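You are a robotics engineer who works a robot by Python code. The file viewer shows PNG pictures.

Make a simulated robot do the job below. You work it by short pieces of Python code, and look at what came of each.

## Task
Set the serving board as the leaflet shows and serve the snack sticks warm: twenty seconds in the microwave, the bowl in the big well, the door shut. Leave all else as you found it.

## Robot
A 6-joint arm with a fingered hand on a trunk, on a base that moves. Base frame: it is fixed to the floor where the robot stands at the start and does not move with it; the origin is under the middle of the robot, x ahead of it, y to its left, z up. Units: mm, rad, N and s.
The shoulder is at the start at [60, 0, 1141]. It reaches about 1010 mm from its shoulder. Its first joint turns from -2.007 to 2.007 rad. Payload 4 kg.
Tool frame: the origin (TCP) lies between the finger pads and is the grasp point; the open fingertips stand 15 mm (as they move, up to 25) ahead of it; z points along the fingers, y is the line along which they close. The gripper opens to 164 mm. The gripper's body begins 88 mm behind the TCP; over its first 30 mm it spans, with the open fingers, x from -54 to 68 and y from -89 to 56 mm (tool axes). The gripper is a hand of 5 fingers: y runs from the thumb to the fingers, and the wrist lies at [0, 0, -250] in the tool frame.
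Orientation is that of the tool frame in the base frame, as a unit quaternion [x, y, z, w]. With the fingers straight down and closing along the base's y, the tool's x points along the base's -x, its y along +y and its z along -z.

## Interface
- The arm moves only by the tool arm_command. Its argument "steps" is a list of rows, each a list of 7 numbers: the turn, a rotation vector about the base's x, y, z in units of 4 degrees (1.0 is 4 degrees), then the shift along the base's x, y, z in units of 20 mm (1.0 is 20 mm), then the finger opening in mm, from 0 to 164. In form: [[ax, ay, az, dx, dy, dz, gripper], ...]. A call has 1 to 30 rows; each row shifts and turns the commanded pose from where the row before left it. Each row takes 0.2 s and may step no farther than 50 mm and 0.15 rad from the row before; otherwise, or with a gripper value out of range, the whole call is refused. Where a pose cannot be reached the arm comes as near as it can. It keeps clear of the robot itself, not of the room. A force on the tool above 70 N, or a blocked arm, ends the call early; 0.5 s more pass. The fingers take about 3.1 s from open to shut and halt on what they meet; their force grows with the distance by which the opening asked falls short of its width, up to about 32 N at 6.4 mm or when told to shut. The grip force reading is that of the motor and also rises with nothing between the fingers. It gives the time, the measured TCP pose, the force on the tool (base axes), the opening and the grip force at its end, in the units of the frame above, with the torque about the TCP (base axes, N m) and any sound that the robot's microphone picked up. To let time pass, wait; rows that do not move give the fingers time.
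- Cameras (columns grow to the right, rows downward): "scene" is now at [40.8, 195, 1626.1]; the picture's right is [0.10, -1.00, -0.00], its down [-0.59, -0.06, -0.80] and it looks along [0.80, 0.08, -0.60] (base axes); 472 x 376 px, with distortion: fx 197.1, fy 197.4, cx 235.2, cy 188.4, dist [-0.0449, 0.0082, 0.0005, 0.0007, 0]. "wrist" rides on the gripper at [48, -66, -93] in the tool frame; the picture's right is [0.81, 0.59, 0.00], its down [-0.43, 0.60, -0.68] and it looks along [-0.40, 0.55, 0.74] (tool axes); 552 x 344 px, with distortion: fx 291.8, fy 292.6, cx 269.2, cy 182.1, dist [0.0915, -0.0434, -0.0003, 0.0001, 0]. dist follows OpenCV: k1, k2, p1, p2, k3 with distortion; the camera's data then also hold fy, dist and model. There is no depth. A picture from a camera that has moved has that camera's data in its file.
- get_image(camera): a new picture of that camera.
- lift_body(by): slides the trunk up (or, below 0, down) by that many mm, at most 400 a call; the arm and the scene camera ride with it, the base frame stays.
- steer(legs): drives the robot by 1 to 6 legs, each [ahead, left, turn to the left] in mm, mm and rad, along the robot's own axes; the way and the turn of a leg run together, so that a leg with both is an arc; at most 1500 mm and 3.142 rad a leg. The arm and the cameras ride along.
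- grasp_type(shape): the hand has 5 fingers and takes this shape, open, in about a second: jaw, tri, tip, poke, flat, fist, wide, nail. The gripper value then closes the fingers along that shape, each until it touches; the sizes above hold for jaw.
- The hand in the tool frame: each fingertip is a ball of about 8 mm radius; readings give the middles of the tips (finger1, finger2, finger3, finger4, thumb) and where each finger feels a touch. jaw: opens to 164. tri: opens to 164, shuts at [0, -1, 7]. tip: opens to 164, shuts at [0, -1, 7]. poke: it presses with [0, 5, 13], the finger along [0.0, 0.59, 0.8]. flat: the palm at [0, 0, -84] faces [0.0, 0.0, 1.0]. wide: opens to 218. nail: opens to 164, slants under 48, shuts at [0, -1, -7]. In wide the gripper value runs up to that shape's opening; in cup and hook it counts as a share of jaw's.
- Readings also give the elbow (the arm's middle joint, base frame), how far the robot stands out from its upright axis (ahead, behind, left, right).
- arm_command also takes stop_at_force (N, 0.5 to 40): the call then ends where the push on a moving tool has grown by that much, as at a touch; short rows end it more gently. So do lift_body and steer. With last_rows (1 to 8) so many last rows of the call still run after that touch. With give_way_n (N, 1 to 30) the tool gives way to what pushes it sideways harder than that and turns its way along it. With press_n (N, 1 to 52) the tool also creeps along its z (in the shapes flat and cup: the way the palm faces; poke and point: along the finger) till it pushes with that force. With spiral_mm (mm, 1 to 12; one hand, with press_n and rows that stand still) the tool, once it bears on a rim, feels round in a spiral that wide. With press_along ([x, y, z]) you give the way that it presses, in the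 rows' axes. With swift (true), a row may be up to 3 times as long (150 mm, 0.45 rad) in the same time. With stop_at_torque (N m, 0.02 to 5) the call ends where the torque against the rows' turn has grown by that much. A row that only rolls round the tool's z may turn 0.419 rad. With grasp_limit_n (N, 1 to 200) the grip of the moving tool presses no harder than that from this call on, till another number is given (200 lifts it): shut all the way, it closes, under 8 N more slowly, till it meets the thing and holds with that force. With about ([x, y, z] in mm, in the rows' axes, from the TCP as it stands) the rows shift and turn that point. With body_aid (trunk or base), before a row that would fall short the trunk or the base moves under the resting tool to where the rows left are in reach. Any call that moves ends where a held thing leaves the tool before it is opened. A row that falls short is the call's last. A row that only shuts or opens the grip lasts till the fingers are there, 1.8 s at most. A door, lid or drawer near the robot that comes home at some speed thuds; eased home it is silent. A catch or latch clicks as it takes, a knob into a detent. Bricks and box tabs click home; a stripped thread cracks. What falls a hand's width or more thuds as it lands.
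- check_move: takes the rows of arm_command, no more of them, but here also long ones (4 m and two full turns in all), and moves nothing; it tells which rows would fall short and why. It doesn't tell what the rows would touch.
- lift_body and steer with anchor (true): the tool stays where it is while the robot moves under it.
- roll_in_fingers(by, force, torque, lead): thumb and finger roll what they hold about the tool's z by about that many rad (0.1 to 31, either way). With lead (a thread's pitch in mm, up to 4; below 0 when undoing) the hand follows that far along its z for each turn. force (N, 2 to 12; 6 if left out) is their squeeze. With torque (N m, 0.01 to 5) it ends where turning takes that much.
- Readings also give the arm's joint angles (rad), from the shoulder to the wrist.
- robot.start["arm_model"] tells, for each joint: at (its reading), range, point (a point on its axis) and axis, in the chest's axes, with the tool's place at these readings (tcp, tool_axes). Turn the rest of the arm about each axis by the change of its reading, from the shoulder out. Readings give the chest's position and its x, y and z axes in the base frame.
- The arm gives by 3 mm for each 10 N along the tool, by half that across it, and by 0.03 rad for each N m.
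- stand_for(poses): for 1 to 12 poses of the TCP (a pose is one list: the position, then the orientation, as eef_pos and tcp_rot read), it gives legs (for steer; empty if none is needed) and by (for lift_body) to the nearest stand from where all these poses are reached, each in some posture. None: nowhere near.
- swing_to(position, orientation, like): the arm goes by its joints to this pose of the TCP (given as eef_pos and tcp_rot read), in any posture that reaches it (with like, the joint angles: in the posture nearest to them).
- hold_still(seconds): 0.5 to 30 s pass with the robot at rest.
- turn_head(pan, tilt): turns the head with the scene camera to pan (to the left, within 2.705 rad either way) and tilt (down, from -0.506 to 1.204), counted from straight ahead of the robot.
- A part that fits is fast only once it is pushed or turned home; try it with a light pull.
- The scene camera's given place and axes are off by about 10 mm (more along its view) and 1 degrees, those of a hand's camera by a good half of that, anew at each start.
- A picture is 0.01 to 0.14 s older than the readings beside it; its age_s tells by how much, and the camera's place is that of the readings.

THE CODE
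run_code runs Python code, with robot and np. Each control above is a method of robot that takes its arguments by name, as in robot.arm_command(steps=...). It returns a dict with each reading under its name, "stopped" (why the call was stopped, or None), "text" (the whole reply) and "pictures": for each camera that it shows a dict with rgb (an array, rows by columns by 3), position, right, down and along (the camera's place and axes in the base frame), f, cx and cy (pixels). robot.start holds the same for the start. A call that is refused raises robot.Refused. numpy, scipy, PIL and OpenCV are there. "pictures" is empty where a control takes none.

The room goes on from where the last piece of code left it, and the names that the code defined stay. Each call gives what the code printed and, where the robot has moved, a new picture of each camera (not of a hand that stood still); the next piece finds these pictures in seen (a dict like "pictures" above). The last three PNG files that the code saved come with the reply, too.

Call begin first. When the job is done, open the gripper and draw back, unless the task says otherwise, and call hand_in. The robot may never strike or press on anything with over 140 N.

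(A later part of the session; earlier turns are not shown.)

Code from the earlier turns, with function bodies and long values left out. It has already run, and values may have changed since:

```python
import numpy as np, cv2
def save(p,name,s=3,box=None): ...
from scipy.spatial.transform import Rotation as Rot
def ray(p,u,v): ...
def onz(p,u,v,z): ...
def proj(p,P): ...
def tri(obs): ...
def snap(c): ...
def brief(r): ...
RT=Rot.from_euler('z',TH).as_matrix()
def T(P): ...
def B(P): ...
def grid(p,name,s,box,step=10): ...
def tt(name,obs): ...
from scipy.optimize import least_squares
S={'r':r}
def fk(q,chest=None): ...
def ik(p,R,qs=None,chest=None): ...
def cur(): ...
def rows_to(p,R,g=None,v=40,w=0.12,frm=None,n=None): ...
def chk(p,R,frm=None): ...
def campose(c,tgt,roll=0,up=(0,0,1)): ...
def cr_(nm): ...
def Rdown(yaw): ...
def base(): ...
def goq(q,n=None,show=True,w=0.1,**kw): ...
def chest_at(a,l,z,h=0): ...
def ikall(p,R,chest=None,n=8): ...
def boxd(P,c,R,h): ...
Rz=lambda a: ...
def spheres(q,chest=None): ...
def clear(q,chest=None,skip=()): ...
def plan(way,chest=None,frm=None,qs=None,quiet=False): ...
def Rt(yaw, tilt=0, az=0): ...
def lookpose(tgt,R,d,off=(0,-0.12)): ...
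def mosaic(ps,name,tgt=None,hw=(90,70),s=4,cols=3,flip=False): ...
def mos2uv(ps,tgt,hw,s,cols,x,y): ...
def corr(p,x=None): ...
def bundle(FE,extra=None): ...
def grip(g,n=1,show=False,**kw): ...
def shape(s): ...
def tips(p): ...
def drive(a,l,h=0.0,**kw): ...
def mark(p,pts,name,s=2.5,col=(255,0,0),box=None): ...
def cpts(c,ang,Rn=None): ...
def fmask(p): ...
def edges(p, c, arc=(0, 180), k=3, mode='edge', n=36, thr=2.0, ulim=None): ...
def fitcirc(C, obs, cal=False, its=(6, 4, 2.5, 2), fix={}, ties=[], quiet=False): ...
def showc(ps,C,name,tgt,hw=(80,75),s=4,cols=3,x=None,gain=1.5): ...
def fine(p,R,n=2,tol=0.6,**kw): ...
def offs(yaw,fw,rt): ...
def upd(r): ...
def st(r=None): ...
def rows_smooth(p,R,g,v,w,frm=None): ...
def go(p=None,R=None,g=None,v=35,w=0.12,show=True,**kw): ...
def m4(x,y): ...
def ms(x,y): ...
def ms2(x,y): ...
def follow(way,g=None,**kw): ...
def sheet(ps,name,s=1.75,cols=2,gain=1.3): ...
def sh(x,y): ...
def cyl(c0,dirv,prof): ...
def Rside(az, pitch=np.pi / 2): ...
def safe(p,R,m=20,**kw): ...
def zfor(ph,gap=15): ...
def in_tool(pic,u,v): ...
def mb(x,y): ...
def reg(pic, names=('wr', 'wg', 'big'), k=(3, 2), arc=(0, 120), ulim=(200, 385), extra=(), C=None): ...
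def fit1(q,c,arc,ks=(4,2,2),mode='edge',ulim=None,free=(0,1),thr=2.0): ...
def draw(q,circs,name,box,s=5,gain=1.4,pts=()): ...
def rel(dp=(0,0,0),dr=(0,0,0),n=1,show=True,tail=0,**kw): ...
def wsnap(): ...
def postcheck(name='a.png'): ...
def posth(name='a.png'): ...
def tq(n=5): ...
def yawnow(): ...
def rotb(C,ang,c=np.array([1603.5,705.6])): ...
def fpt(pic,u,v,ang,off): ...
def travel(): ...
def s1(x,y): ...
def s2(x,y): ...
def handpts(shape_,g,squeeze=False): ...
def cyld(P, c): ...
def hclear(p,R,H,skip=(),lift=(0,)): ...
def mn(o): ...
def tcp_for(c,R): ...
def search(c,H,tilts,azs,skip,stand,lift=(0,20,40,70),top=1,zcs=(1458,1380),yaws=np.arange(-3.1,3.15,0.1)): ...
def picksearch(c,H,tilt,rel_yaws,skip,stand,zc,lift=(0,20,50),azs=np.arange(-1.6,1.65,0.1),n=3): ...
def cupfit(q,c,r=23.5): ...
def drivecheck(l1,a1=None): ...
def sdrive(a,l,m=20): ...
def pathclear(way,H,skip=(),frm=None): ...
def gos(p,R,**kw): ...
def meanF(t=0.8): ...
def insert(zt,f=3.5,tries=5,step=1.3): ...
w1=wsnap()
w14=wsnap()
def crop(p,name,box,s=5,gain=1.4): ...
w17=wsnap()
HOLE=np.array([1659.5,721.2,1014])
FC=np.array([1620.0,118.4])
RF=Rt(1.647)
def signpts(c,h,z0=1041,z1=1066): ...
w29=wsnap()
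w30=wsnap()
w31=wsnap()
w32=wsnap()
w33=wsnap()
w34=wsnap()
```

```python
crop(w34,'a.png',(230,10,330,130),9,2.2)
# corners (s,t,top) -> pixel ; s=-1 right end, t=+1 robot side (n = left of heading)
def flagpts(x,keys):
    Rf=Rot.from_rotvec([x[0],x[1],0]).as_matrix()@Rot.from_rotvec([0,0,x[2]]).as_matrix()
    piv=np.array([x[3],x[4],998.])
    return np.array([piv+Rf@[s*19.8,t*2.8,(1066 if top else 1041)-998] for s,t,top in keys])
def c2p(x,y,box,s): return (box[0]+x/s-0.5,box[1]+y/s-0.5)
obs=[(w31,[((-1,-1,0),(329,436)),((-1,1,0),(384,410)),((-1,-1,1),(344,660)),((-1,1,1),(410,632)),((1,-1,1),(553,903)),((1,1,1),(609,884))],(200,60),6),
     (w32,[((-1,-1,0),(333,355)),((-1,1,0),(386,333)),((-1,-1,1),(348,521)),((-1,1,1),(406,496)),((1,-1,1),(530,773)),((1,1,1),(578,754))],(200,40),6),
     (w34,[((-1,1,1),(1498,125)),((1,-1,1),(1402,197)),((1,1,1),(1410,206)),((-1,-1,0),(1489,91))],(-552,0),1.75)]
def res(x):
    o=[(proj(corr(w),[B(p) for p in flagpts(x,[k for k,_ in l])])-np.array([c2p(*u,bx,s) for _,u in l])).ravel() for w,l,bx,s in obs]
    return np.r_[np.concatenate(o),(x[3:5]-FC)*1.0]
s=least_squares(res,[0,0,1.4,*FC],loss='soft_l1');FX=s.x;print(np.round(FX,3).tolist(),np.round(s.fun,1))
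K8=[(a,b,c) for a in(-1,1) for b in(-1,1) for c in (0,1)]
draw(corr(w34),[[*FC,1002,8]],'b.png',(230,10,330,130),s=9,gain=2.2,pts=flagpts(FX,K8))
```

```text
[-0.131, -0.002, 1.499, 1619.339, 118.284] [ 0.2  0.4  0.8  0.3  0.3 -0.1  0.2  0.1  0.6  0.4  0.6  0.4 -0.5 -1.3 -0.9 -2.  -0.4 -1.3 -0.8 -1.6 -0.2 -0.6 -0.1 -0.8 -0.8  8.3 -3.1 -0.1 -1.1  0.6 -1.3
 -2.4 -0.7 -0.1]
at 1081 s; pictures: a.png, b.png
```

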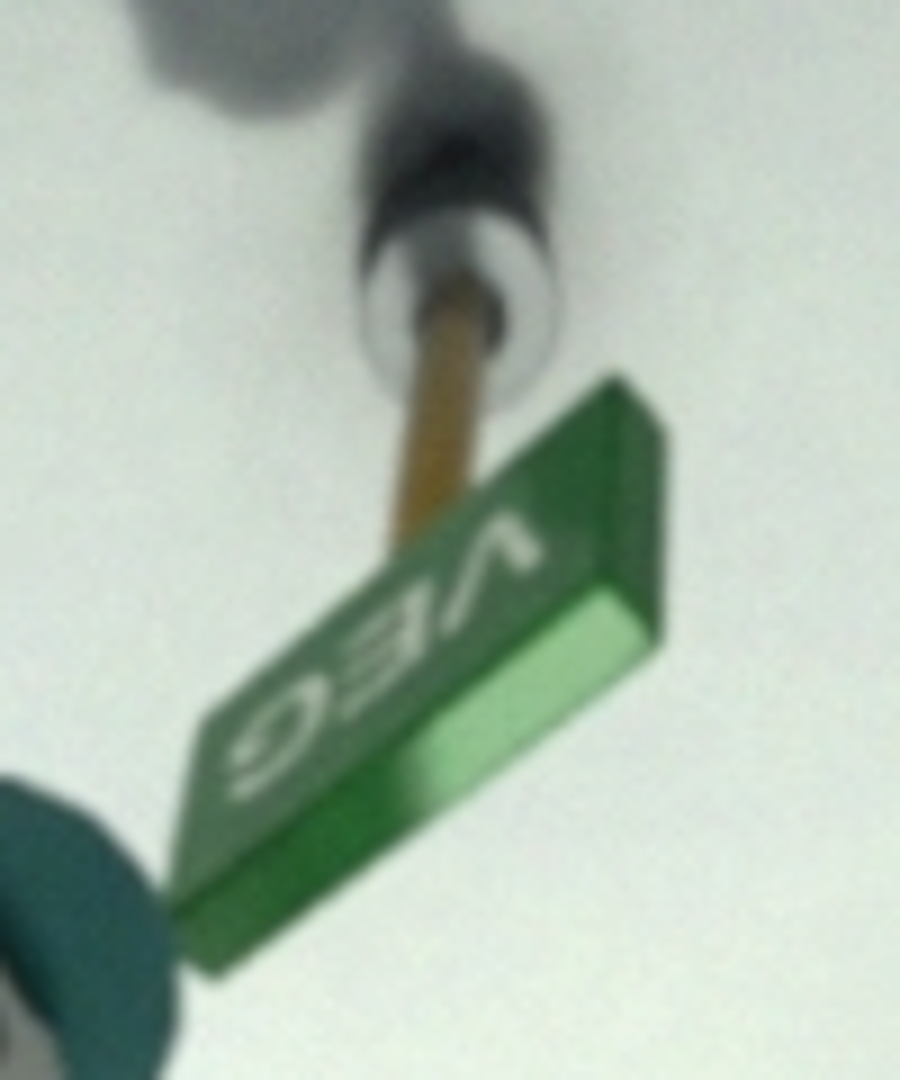

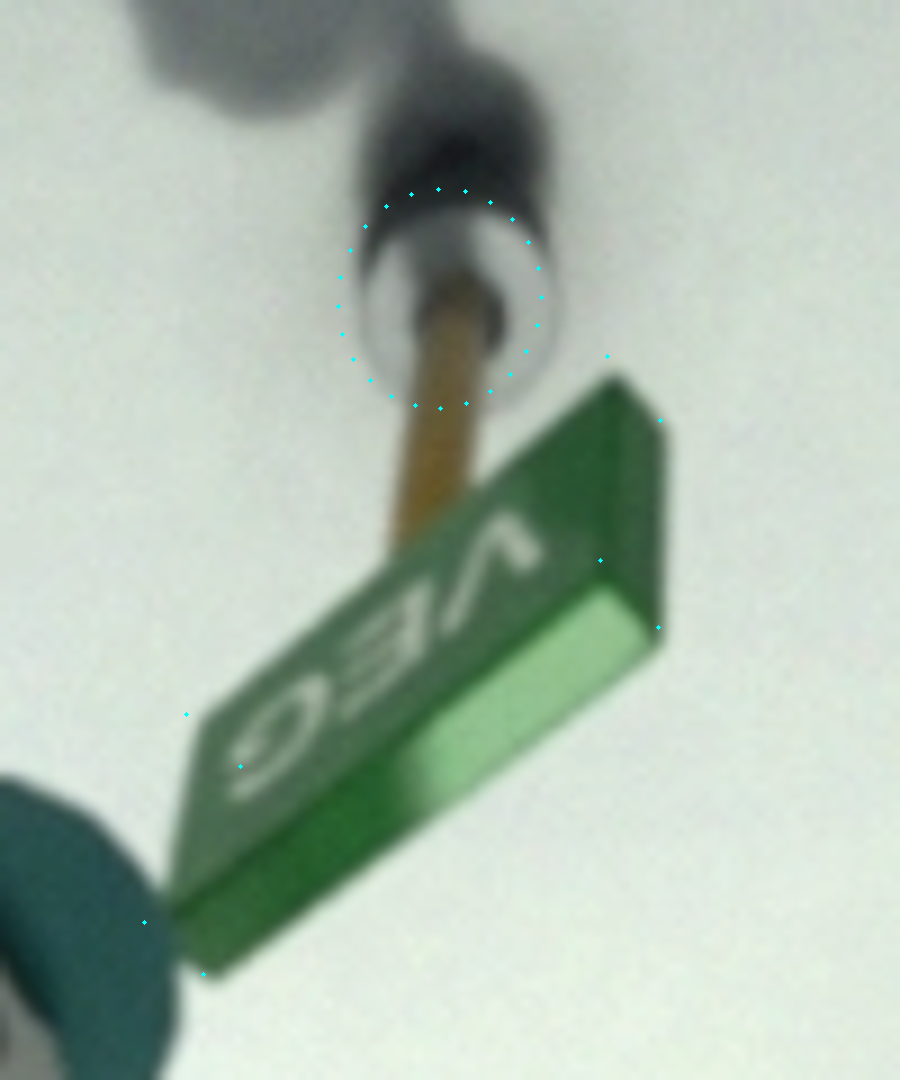

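```python
Rfl=Rot.from_rotvec([FX[0],FX[1],0]).as_matrix();ax=Rfl[:,2]
RF=Rfl@Rt(3.05);piv=np.array([1619.7,118.4,998.])
pf=piv+ax*67.5
print(pf);plan([(pf+ax*40,RF),(pf,RF)])
print(robot.check_move(steps=rows_to(pf+ax*35,RF,n=1))['text'])
grip(26,1)
gos(pf+ax*35,RF,v=8,w=0.06,stop_at_force=2);st()
w35=wsnap()
draw(corr(w35),[[*FC,1002,8]],'b.png',(210,40,330,180),s=7,gain=2.2,pts=flagpts(FX,K8))
print(w35['tR'].T@(flagpts(FX,[(0,0,1),(1,0,1),(-1,0,1)])-w35['tp']).T)
```

```text
[1619.6  127.2 1064.9]
plan err 0.0 [-0.12, 1.41, 0.0, 0.46, -0.14, 1.29, -2.89] {'leaf': (114, 'upper'), 'wall': (82, 'cam'), 'table': (59, 'f2'), 'parts': (-7, 'f2')}
every row is in reach
fingertips at the last pose, as now bent (base frame): [[1579.0, -462.0, 1123.0], [1560.0, -355.0, 1095.0], [1571.0, -325.0, 1091.0], [1664.0, -256.0, 1096.0], [1612.0, -359.0, 1093.0]]
t=1083.8 p=[1618.3  130.6 1100.9] z=[0.003, -0.126, -0.992] y=[-0.996, 0.088, -0.014] F=[ 0.1 -0.1  0.4] M=[-0.03, -0.02, 0.01] gap=27.1 gf=0.1 q=[-0.122, 1.314, 0.0, 0.548, -0.131, 1.293, -2.889]
[[ -0.1 -19.9  19.7]
 [  0.2   0.5  -0.2]
 [ 35.9  36.   35.8]]
at 1084 s; pictures: scene, wrist, b.png
```

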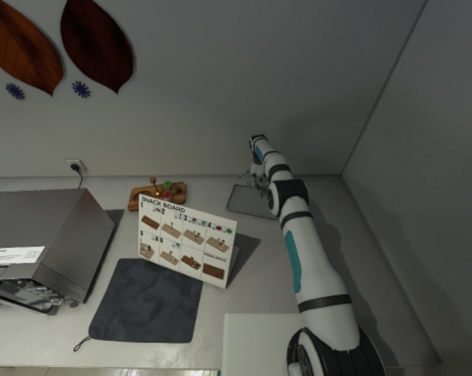

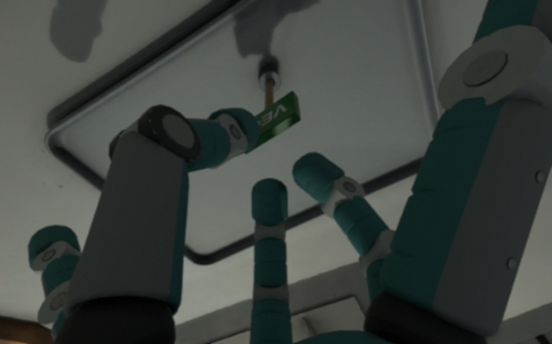

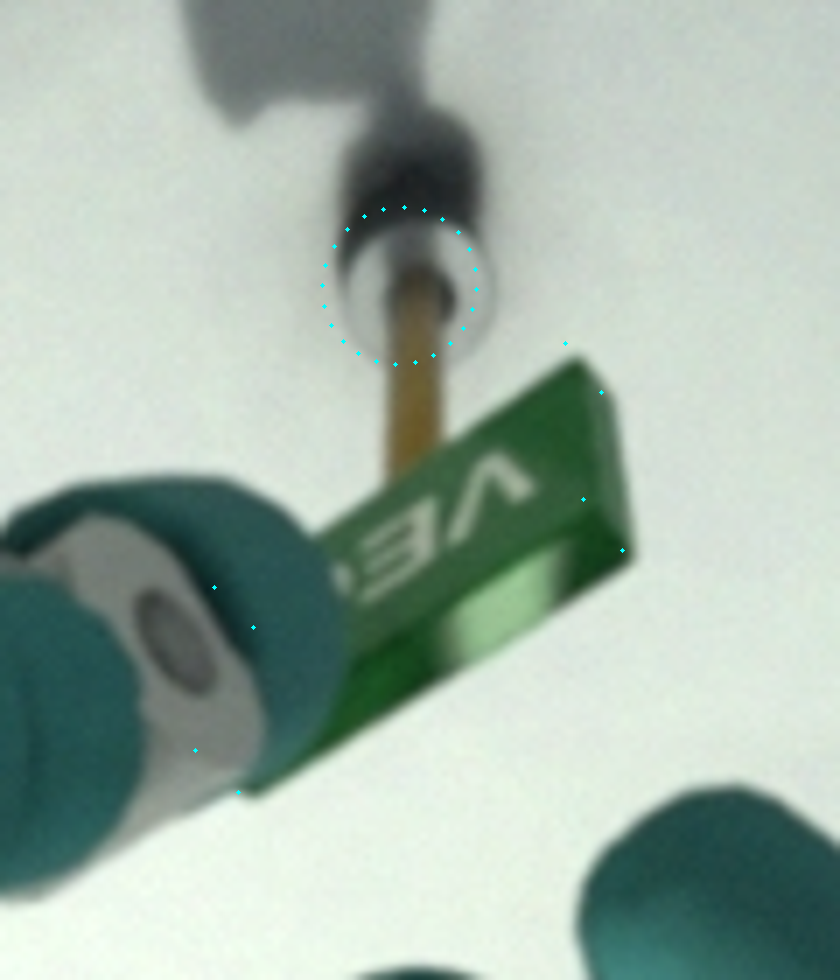

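```python
p,R=cur();d=R[:,1]*2.5+R[:,2]*36.4
rel(d*0.3,n=4,show=False)
rel(d*0.7,n=10,stop_at_force=1.5)
w36=wsnap();crop(w36,'a.png',(200,70,340,230),6,2.2)
grip(0,3,show=True,grasp_limit_n=3)
grip(0,3,show=True,grasp_limit_n=6)
print(S['r']['fingertips'])
w37=wsnap();crop(w37,'b.png',(200,70,340,230),6,2.2)
```

```text
t=1087.4 p=[1618.8  125.8 1065.1] z=[0.004, -0.124, -0.992] y=[-0.996, 0.088, -0.015] F=[-0.3  0.4  0.5] M=[-0.03, 0.01, -0.02] gap=27.1 gf=0.0 q=[-0.117, 1.363, 0.0, 0.543, -0.133, 1.246, -2.887]
t=1089.4 p=[1618.9  125.5 1064.6] z=[0.002, -0.125, -0.992] y=[-0.996, 0.088, -0.013] F=[-0.2 -0.8 -0.2] M=[-0.03, 0.01, -0.02] gap=4.0 gf=2.8 q=[-0.115, 1.365, 0.0, 0.541, -0.133, 1.248, -2.887]
   >> mean force: [-0.01, 0.09, 0.35]
   >> touch: [-, [4.5, 5.1, 7.2], [-4.1, 6.0, 6.8], -, [-0.1, -3.8, 6.8]]
t=1090.1 p=[1618.9  125.5 1064.7] z=[0.004, -0.124, -0.992] y=[-0.996, 0.088, -0.015] F=[ 0.6  0.2 -0.5] M=[-0.0, 0.01, 0.02] gap=4.2 gf=6.1 q=[-0.115, 1.365, 0.0, 0.541, -0.133, 1.248, -2.887]
   >> mean force: [0.09, 0.18, 0.02]
   >> touch: [-, [4.3, 5.5, 6.0], [-3.7, 5.7, 7.1], -, [-0.6, -3.7, 6.3]]
[[98.8, -31.9, 1.1], [6.2, 9.5, 7.3], [-5.8, 9.6, 7.5], [-93.6, -30.9, 3.3], [0.3, -9.6, 5.8]]
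at 1090 s; pictures: scene, wrist, a.png, b.png
```

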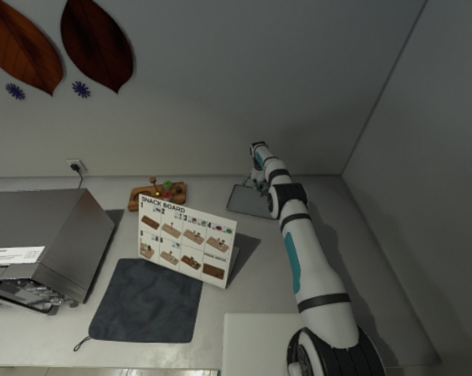

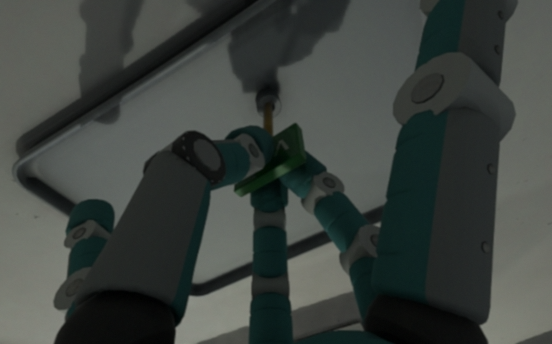

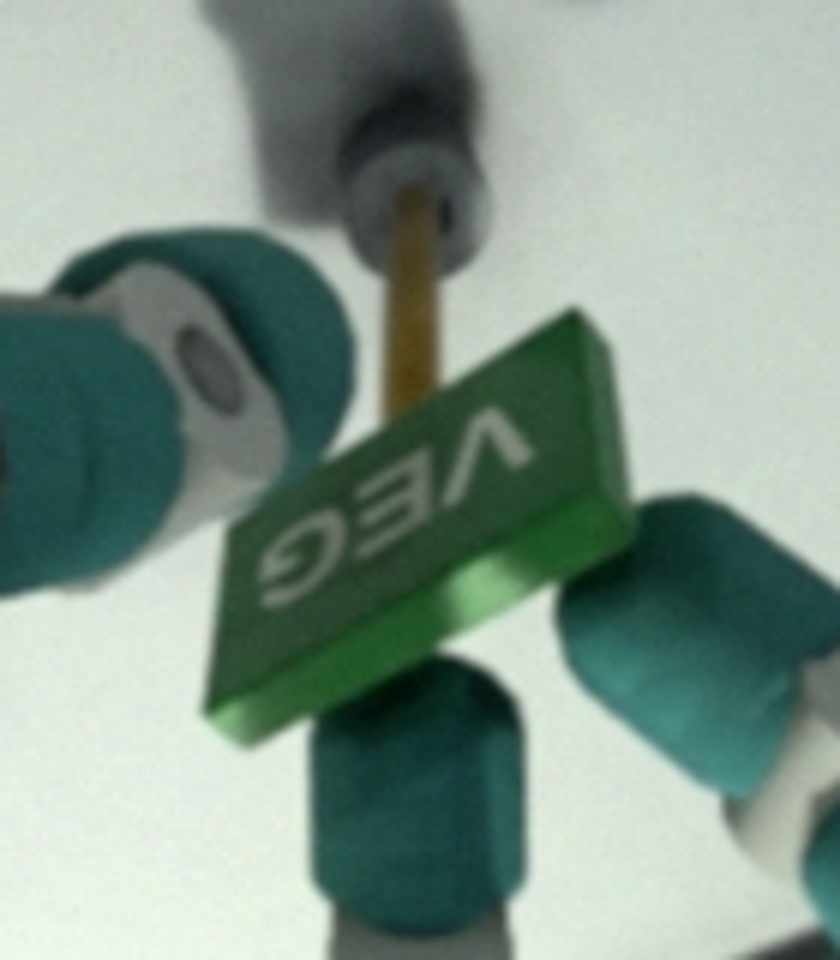

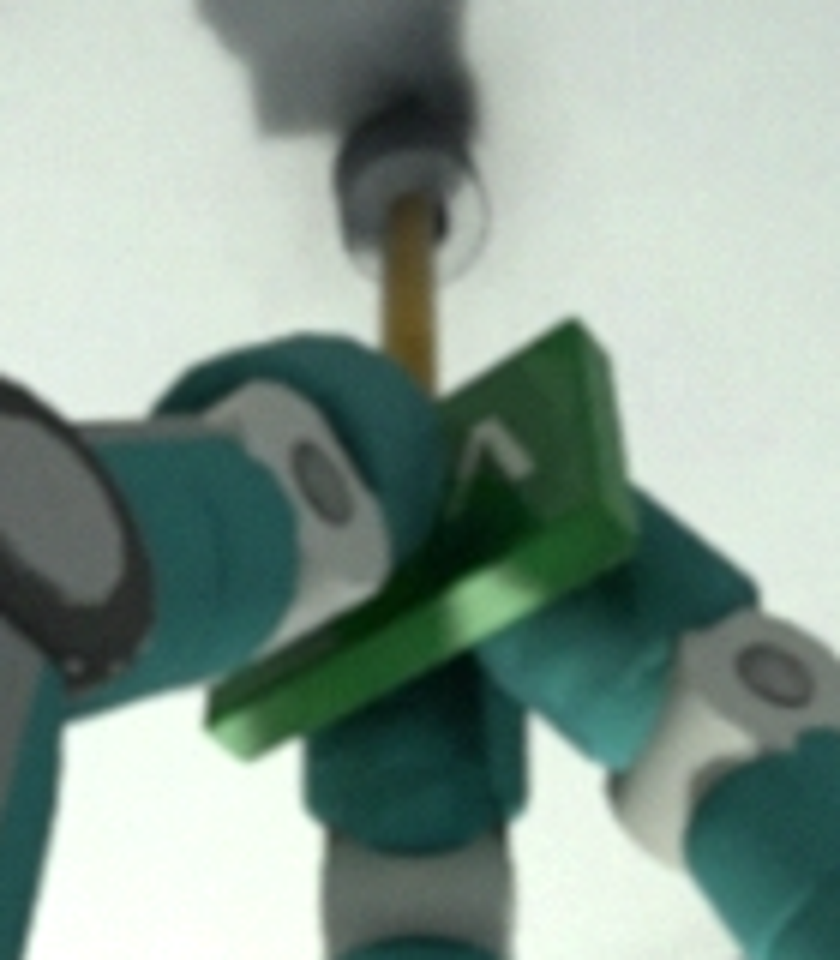

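```python
p,R=cur()
rel(-R[:,2]*22,n=14,stop_at_force=3)
gos([1605,130,1115],Rt(2.9),v=6,w=0.05);st()
w38=wsnap();crop(w38,'b.png',(210,80,330,210),8,2.2)
```

```text
t=1093.4 p=[1618.1  129.6 1087. ] z=[0.004, -0.124, -0.992] y=[-0.996, 0.088, -0.015] F=[-0.  -0.6 -0.5] M=[0.02, 0.04, 0.0] gap=4.6 gf=5.8 q=[-0.12, 1.33, 0.0, 0.553, -0.131, 1.271, -2.887]
   >> touch: [-, [4.5, 5.6, 6.8], [-4.2, 5.0, 6.4], -, [-0.1, -3.5, 5.6]]
t=1095.6 p=[1604.7  129.1 1114.4] z=[-0.005, -0.009, -1.0] y=[-0.971, 0.24, 0.003] F=[ 1.  -0.8 -0.2] M=[-0.03, 0.0, 0.03] gap=4.6 gf=5.8 q=[-0.082, 1.189, 0.0, 0.744, -0.009, 1.211, -2.812]
   >> touch: [-, [3.9, 5.0, 6.2], [-3.5, 4.6, 6.0], -, [-0.5, -3.8, 5.8]]
at 1096 s; pictures: scene, wrist, b.png
```

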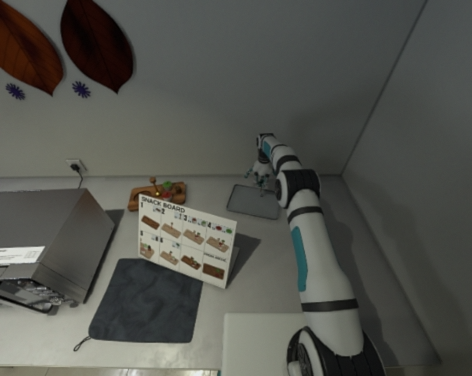

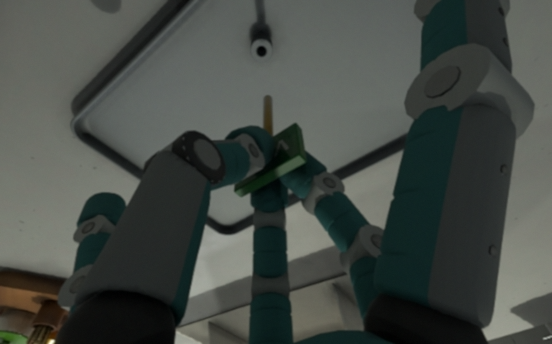

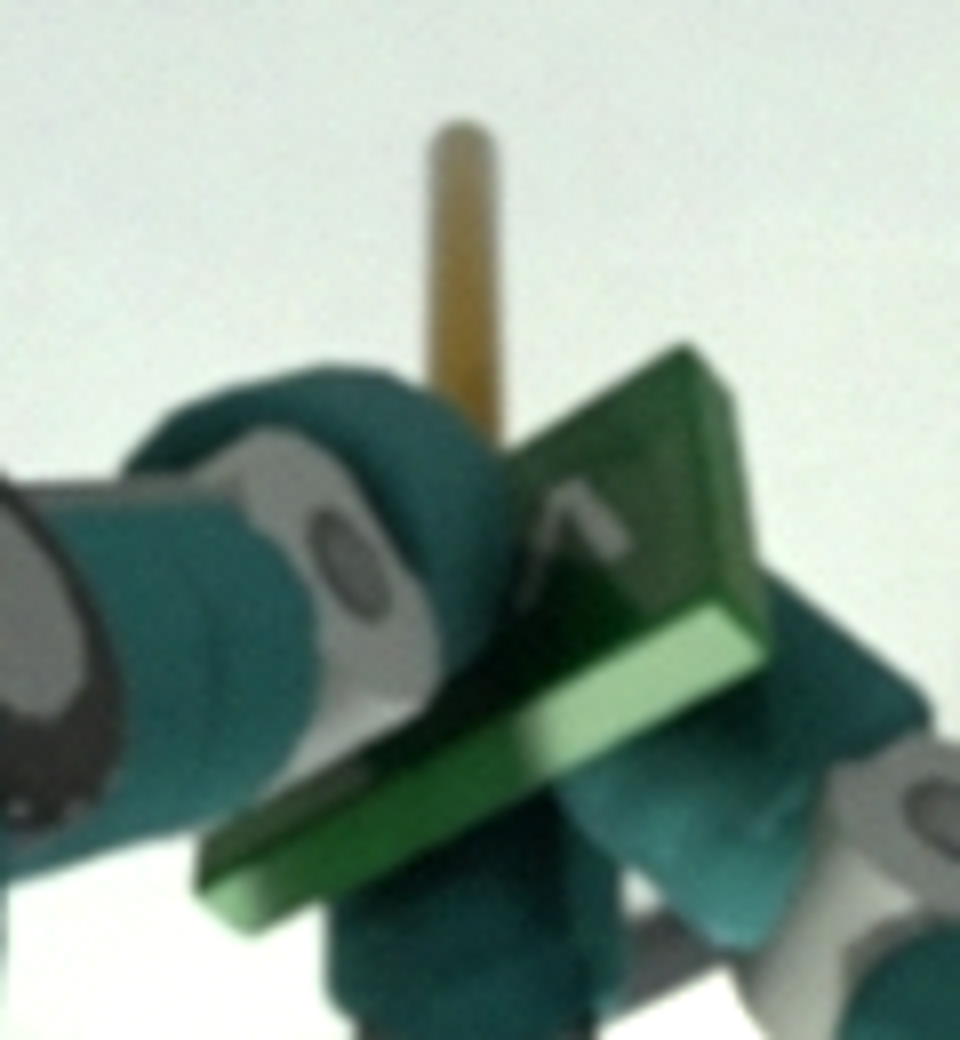

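```python
def tipin(w,u,v,z):
    q=corr(w);d=ray(q,u,v) 
    o=w['tR'].T@(T(q['position'])-w['tp']);d=w['tR'].T@(RT.T@np.array(d).ravel()[-3:])
    return o+d*(z-o[2])/d[2]
for z in (68,72,76): print(tipin(w38,267.4,98.5,z))
safe([1560,60,1125],Rt(2.9),v=10,show=False)
for y_ in (1.0,-1.0,-2.8):
    safe([1560,60,1125],Rt(y_),v=10,w=0.12,show=False)
st()
w39=wsnap();crop(w39,'b.png',(210,80,330,210),8,2.2)
```

```text
[ 2.8 -2.9 68. ]
[ 1.5 -1.1 72. ]
[ 0.3  0.6 76. ]
t=1110.8 p=[1558.4   61.8 1122.2] z=[-0.003, -0.005, -1.0] y=[-0.943, -0.332, 0.004] F=[-0.7  0.1  0.4] M=[0.01, -0.01, 0.02] gap=3.8 gf=5.8 q=[0.012, 0.983, 0.0, 1.105, -0.005, 1.052, 2.796]
   >> touch: [-, [4.2, 3.8, 7.2], [-3.4, 5.0, 7.1], -, [-0.5, -4.1, 6.8]]
at 1111 s; pictures: scene, wrist, b.png
```

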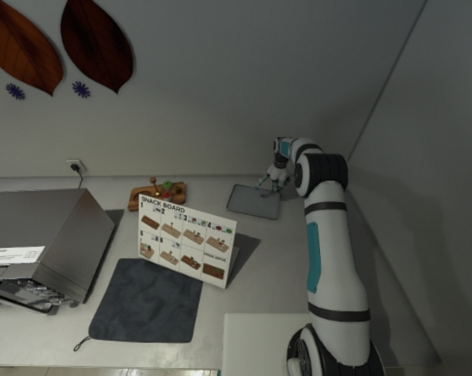

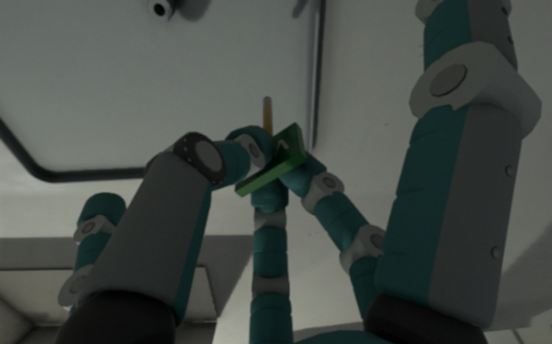

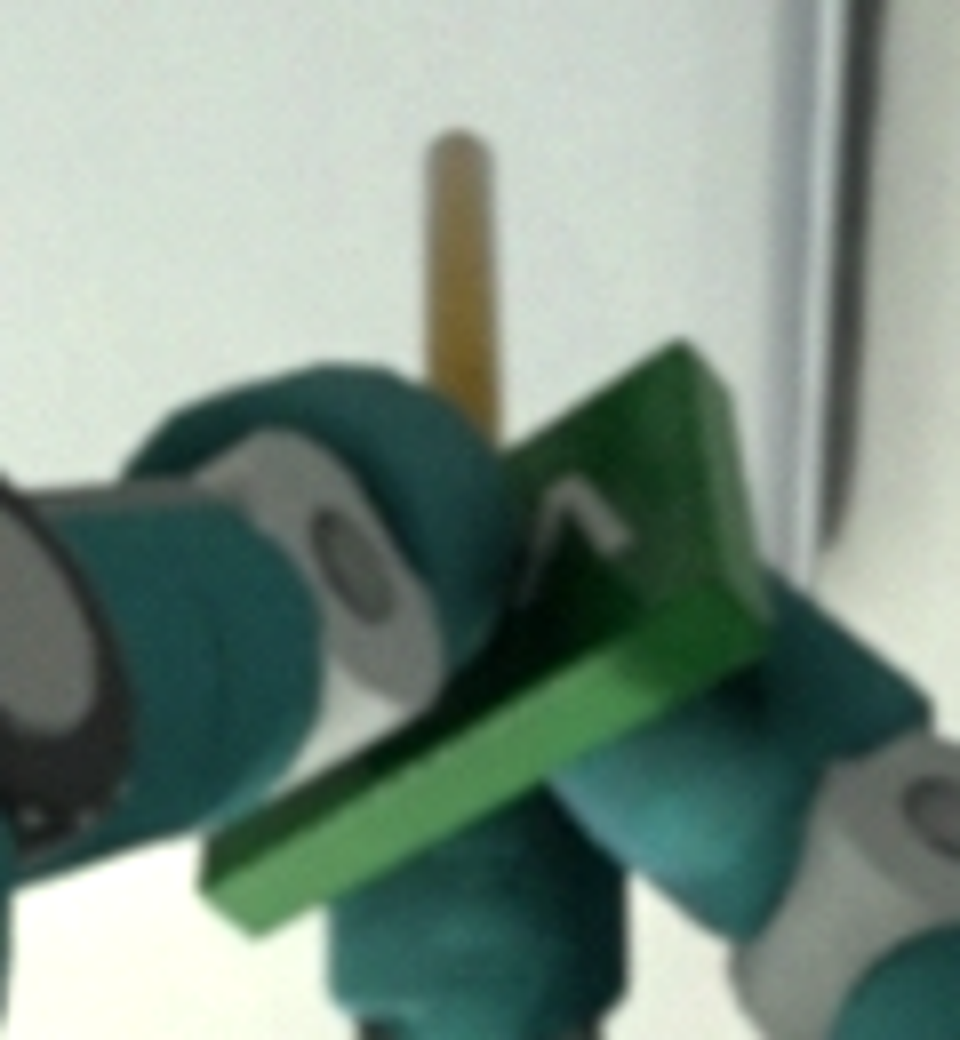

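```python
safe([1555,-85,1150],Rt(-2.85),v=12,show=False)
sdrive(803,625);sdrive(819,664);st()
print(T(S['r']['chest position']))
TIP=np.array([0.5,-0.3,73.])
H=handpts('tri',6,True);H=np.vstack([H,[[*(TIP*t),3,9] for t in np.linspace(0.3,1,8)],[[x,0,z,4,9] for x in (-18,0,18) for z in (2,22)]])
ch0=T(S['r']['chest position'])
for tilt in (0.055,0.065,0.075):
  for az in (0.1,0.3):
    res=[]
    for yaw in np.arange(-3.0,-2.7,0.02):
        R=Rt(yaw,tilt,az);p=HOLE+[0,0,-12]-R@TIP
        res.append((mn(hclear(p,R,H,lift=(0,15,30,60),skip=('board',)))[1],round(yaw,2)))
    b=max(res);R=Rt(b[1],tilt,az);p=HOLE+[0,0,-12]-R@TIP;o=[]
    for zc in (1345,1377):
      for dz in (0,25):
        ch=chest_at(ch0[0],ch0[1],zc);q_,e=ik(p+[0,0,dz],R,[0,1.3,0,0.7,0,1,-b[1]],ch);o.append((round(e,1),round(float(q_[3]),2),round(float(q_[5]),2),round(float(q_[6]),2)))
    print(tilt,az,b,o)
```

```text
base (array([809.9, 645.1]), -0.014) None 4.0
base (array([818.9, 662.5]), -0.001) None 1.4
t=1120.4 p=[1564.7  508.8 1151.1] z=[0.002, 0.004, -1.0] y=[-0.96, -0.28, -0.003] F=[ 0.4  0.4 -0.3] M=[0.01, -0.01, 0.0] gap=4.1 gf=6.2 q=[0.227, 0.991, 0.0, 1.016, 0.005, 1.133, 2.627]
   >> touch: [-, [3.4, 4.3, 7.0], [-3.7, 4.7, 6.8], -, [-0.1, -4.0, 6.1]]
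[ 824.3  665.4 1378.4]
0.055 0.1 (3.6, np.float64(-2.84)) [(0.0, 0.26, 1.37, 2.91), (0.0, 0.28, 1.39, 2.91), (1.0, 0.21, 1.35, 2.91), (0.0, 0.22, 1.38, 2.91)]
0.055 0.3 (3.4, np.float64(-2.86)) [(0.2, 0.21, 1.39, 2.93), (0.0, 0.23, 1.41, 2.93), (1.4, 0.21, 1.35, 2.92), (0.3, 0.21, 1.38, 2.93)]
0.065 0.1 (2.8, np.float64(-2.84)) [(0.0, 0.4, 1.29, 2.91), (0.0, 0.4, 1.32, 2.91), (0.0, 0.35, 1.27, 2.91), (0.0, 0.39, 1.29, 2.91)]
0.065 0.3 (2.8, np.float64(-2.86)) [(0.0, 0.38, 1.3, 2.92), (0.0, 0.39, 1.33, 2.92), (0.0, 0.32, 1.29, 2.92), (0.0, 0.37, 1.3, 2.92)]
0.075 0.1 (2.4, np.float64(-2.82)) [(0.0, 0.47, 1.25, 2.89), (0.0, 0.48, 1.28, 2.89), (0.0, 0.44, 1.22, 2.89), (0.0, 0.47, 1.24, 2.89)]
0.075 0.3 (2.2, np.float64(-2.86)) [(0.0, 0.46, 1.26, 2.92), (0.0, 0.46, 1.29, 2.92), (0.0, 0.42, 1.23, 2.92), (0.0, 0.45, 1.25, 2.92)]
at 1120 s; pictures: scene, wrist
```

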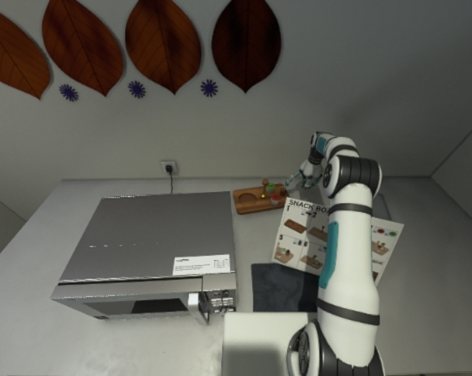

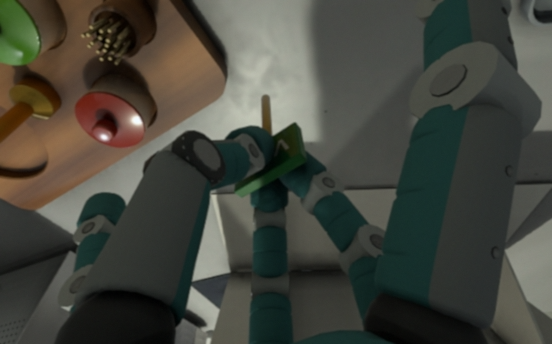

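```python
RP=Rt(-2.84,0.062,0.1);RP2=Rt(-2.84,0.085,0.1)
pp=HOLE-RP@TIP;print(pp)
way=[([1575,515,1175],Rt(-2.85)),([1655,630,1175],RP2),([pp[0],pp[1],1175],RP2),(pp+[0,0,50],RP),(pp+[0,0,20],RP)]
print(pathclear(way[:3],H),pathclear(way,H));plan(way)
gos(*way[0],v=10);gos(*way[1],v=10,stop_at_force=3);gos(*way[2],v=8,stop_at_force=2);st()
w40=wsnap();q=corr(w40)
draw(q,[[*HOLE,3.4],[1603.5,705.7,1136,15.6],[1603.5,705.7,1113,15.6]],'b.png',(190,0,390,240),s=5,gain=1.5)
```

```text
[1654.6  721.1 1086.8]
{'post': (30.9, 3), 'gc': (38.3, 9), 'hold': (33.1, 9)} {'post': (4.6, 2), 'board': (17.0, 9), 'gc': (29.2, 9), 'hold': (33.1, 9)}
plan err 0.0 [-0.07, 1.4, 0.0, 0.37, 0.0, 1.31, 2.91] {'mw': (117, 'upper'), 'leaf': (96, 'elbow'), 'wall': (37, 'cam'), 'table': (102, 'f2'), 'post': (1, 'f2')}
t=1132.5 p=[1657.4  721.  1176.4] z=[0.082, 0.011, -0.997] y=[-0.952, -0.295, -0.082] F=[ 0.9 -0.   0.5] M=[0.03, 0.02, -0.01] gap=3.8 gf=6.1 q=[-0.068, 1.258, 0.0, 0.461, 0.007, 1.335, 2.906]
   >> touch: [-, [3.9, 4.7, 6.9], [-2.1, 5.2, 6.8], -, [0.2, -4.2, 7.1]]
at 1133 s; pictures: scene, wrist, b.png
```

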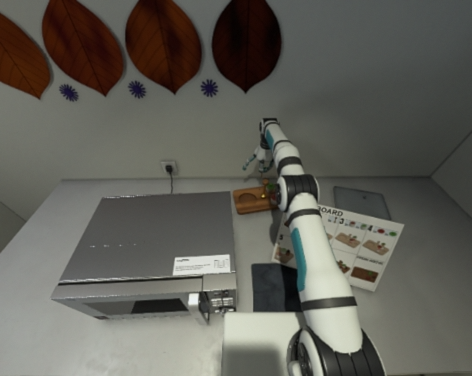

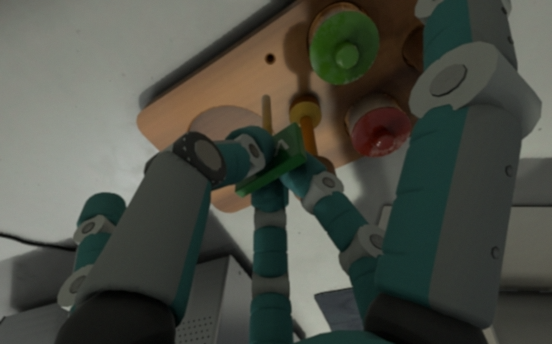

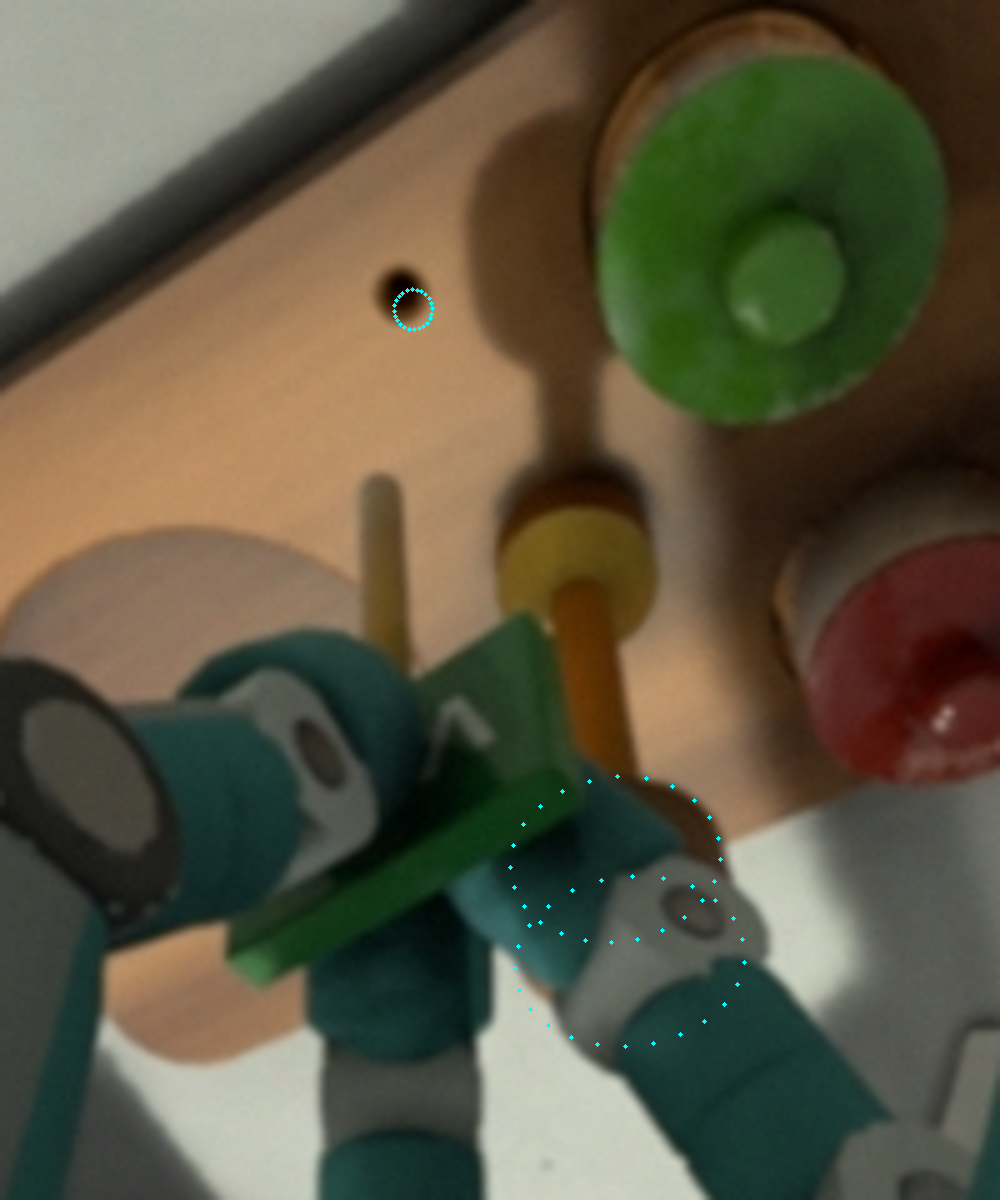

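```python
def holefit(w,z=1014):
    q=corr(w);u,v=proj(q,B([*HOLE[:2],z]))[0];g=w['rgb'].astype(float).sum(2)
    x0,y0=int(round(u))-12,int(round(v))-12;P=g[y0:y0+25,x0:x0+25];bg=np.median(P);wt=np.clip(bg*0.75-P,0,None)
    yy,xx=np.mgrid[:25,:25];uu,vv=(wt*xx).sum()/wt.sum()+x0,(wt*yy).sum()/wt.sum()+y0
    o,d=ray(q,uu,vv);return T(o+d*(z-o[2])/d[2]),(round(uu,1),round(vv,1))
for w in (w1,w14,w17,w40):print(holefit(w),holefit(w,1011)[0])
HOLE=np.array([1661.0,721.8,1014]);TIP=np.array([0.2,-0.6,73.])
pp=HOLE-RP@TIP
gos(pp+[1,0,55],RP,v=6,stop_at_force=2)
gos(pp+[0,0,20],RP,v=5,stop_at_force=1.5);st()
w41=wsnap();q=corr(w41);print(holefit(w41),w41['tp']+w41['tR']@TIP)
draw(q,[[*HOLE,3.4],[1603.5,705.7,1136,15.6],[1603.5,705.7,1113,15.6]],'b.png',(200,40,420,344),s=4,gain=1.5,pts=[w41['tp']+w41['tR']@TIP])
```

```text
(array([1656.8,  714.5, 1014. ]), (np.float64(288.7), np.float64(148.7))) [1658.2  713.9 1011. ]
(array([1659.9,  720.2, 1014. ]), (np.float64(330.4), np.float64(119.6))) [1659.9  720.2 1011. ]
(array([1659.5,  719.8, 1014. ]), (np.float64(322.2), np.float64(96.4))) [1660.3  719.7 1011. ]
(array([1662.8,  722. , 1014. ]), (np.float64(270.1), np.float64(58.0))) [1662.   722.3 1011. ]
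t=1137.2 p=[1656.8  720.9 1106.9] z=[0.063, 0.007, -0.998] y=[-0.954, -0.294, -0.062] F=[0.3 0.4 0.4] M=[-0.0, -0.03, -0.02] gap=3.8 gf=5.9 q=[-0.07, 1.422, 0.0, 0.323, 0.005, 1.328, 2.908]
   >> touch: [-, [3.8, 5.2, 6.9], [-2.5, 5.7, 6.8], -, [0.1, -4.1, 6.9]]
(array([1661.5,  722.4, 1014. ]), (np.float64(266.6), np.float64(89.0))) [1662.9  721.6 1034. ]
at 1137 s; pictures: scene, wrist, b.png
```

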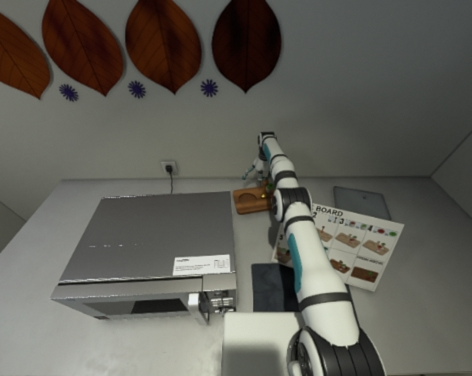

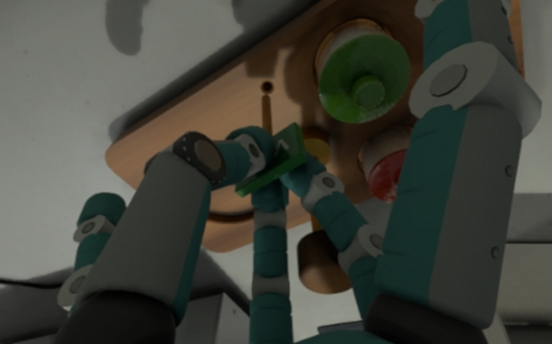

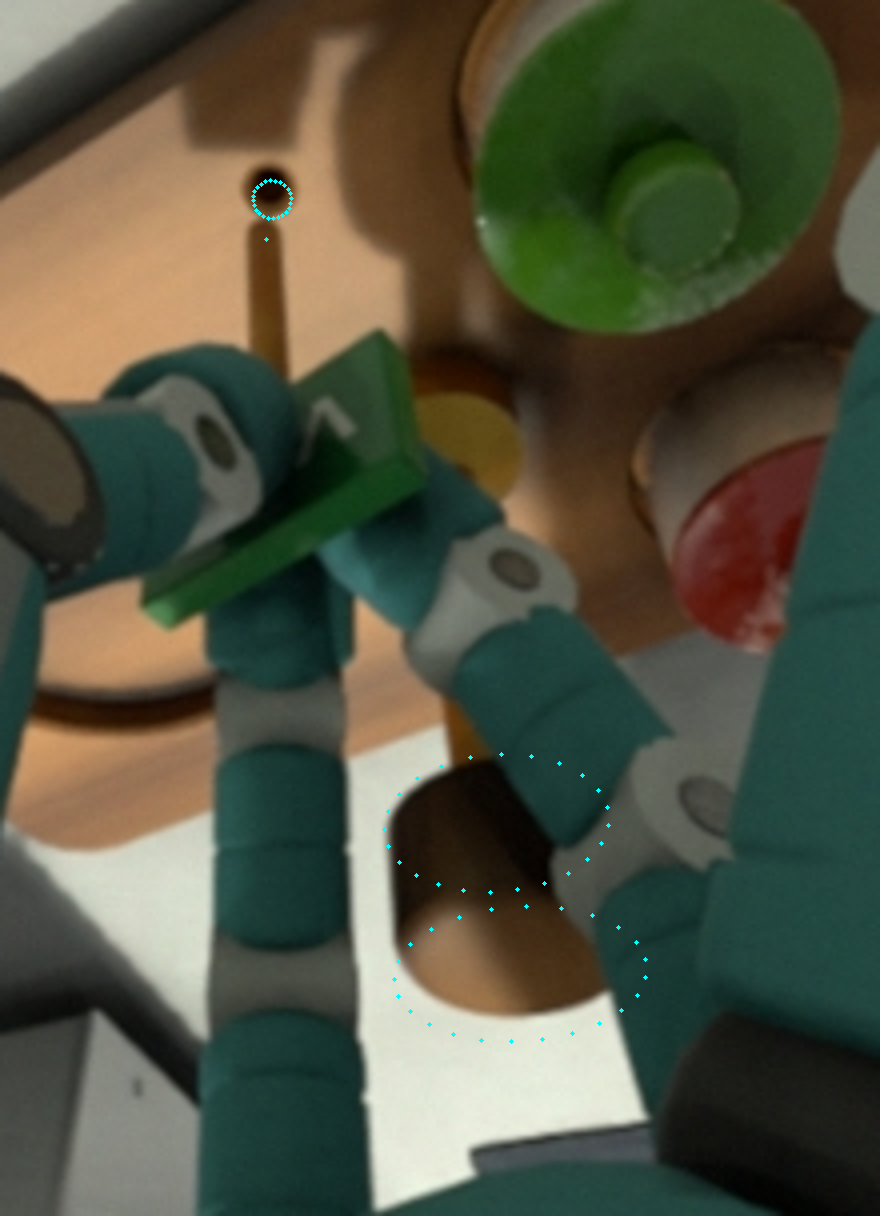

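```python
rel([0,0,-15],n=10,stop_at_force=1.5)
w42=wsnap();q=corr(w42);t_=w42['tp']+w42['tR']@TIP;print(t_)
draw(q,[[*t_[:2],1014,3.4]],'b.png',(240,70,300,130),s=16,gain=1.6,pts=[t_])
```

```text
t=1139.7 p=[1655.4  720.  1092.5] z=[0.064, 0.002, -0.998] y=[-0.952, -0.301, -0.062] F=[-0.6  0.1  0.1] M=[-0.0, -0.03, 0.01] gap=3.9 gf=6.2 q=[-0.07, 1.429, 0.0, 0.346, -0.002, 1.3, 2.906]
   >> touch: [-, [3.4, 4.5, 7.3], [-4.2, 5.3, 6.6], -, [-0.1, -3.7, 7.6]]
[1661.6  720.6 1019.6]
at 1140 s; pictures: scene, wrist, b.png
```

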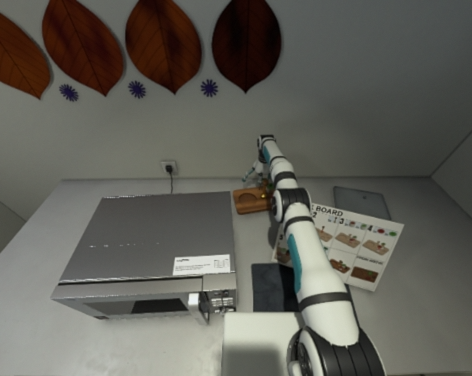

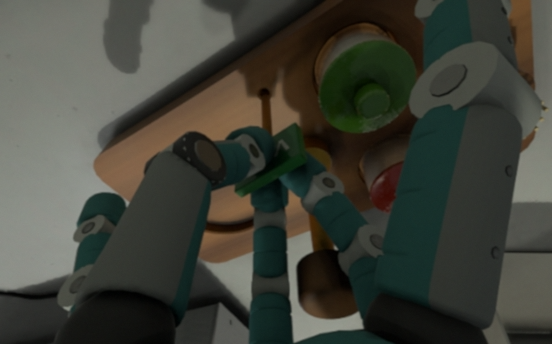

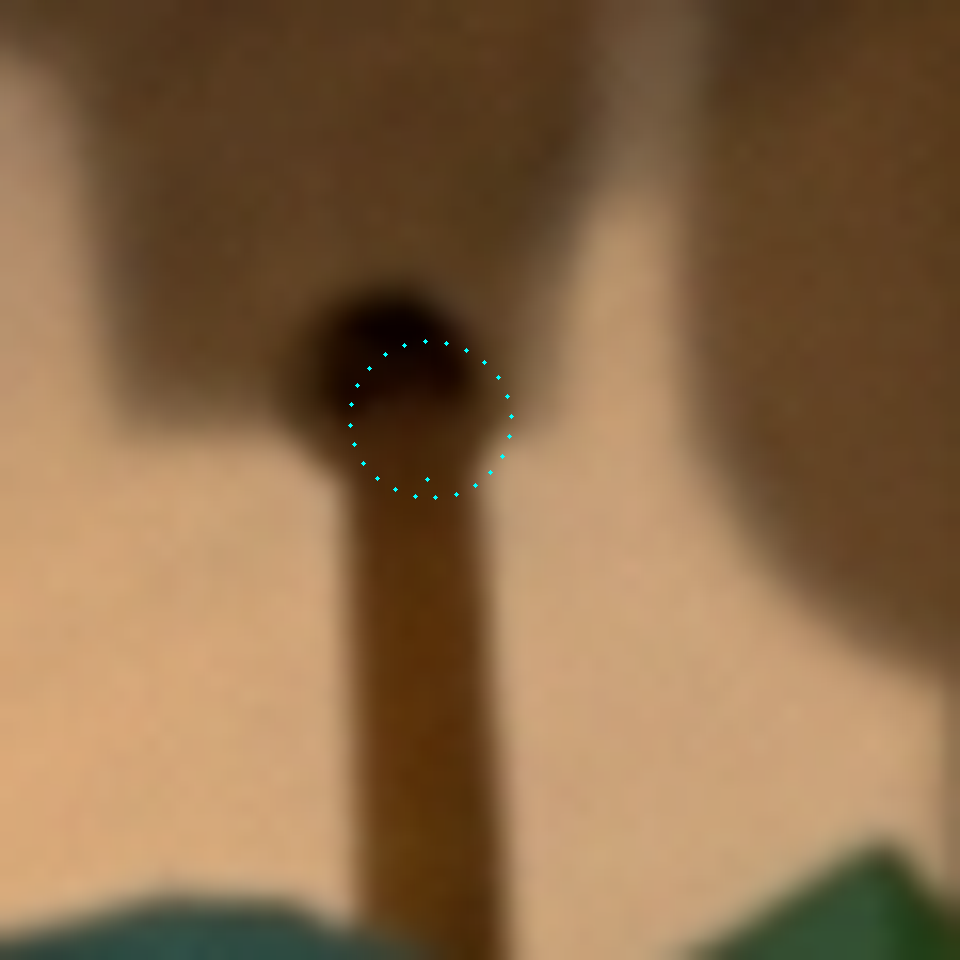

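```python
rel([1.1,0.7,0],tail=1,show=False)
r=rel([0,0,-12],n=16,stop_at_force=1.5)
print(meanF())
w43=wsnap();q=corr(w43);t_=w43['tp']+w43['tR']@TIP;print(t_)
draw(q,[[*t_[:2],1014,3.4]],'b.png',(220,70,320,200),s=8,gain=1.8,pts=[t_])
```

```text
t=1144.0 p=[1657.3  721.3 1079.4] z=[0.064, 0.002, -0.998] y=[-0.952, -0.301, -0.062] F=[ 0.  -0.1 -0.6] M=[-0.02, -0.01, 0.0] gap=3.9 gf=5.8 q=[-0.072, 1.491, 0.0, 0.26, -0.002, 1.325, 2.906]
   >> touch: [-, [3.1, 5.0, 7.1], [-3.9, 5.2, 6.9], -, [0.4, -3.7, 6.6]]
[-0.2 -0.2 -0.2]
[1663.   722.1 1006.1]
at 1145 s; pictures: scene, wrist, b.png
```

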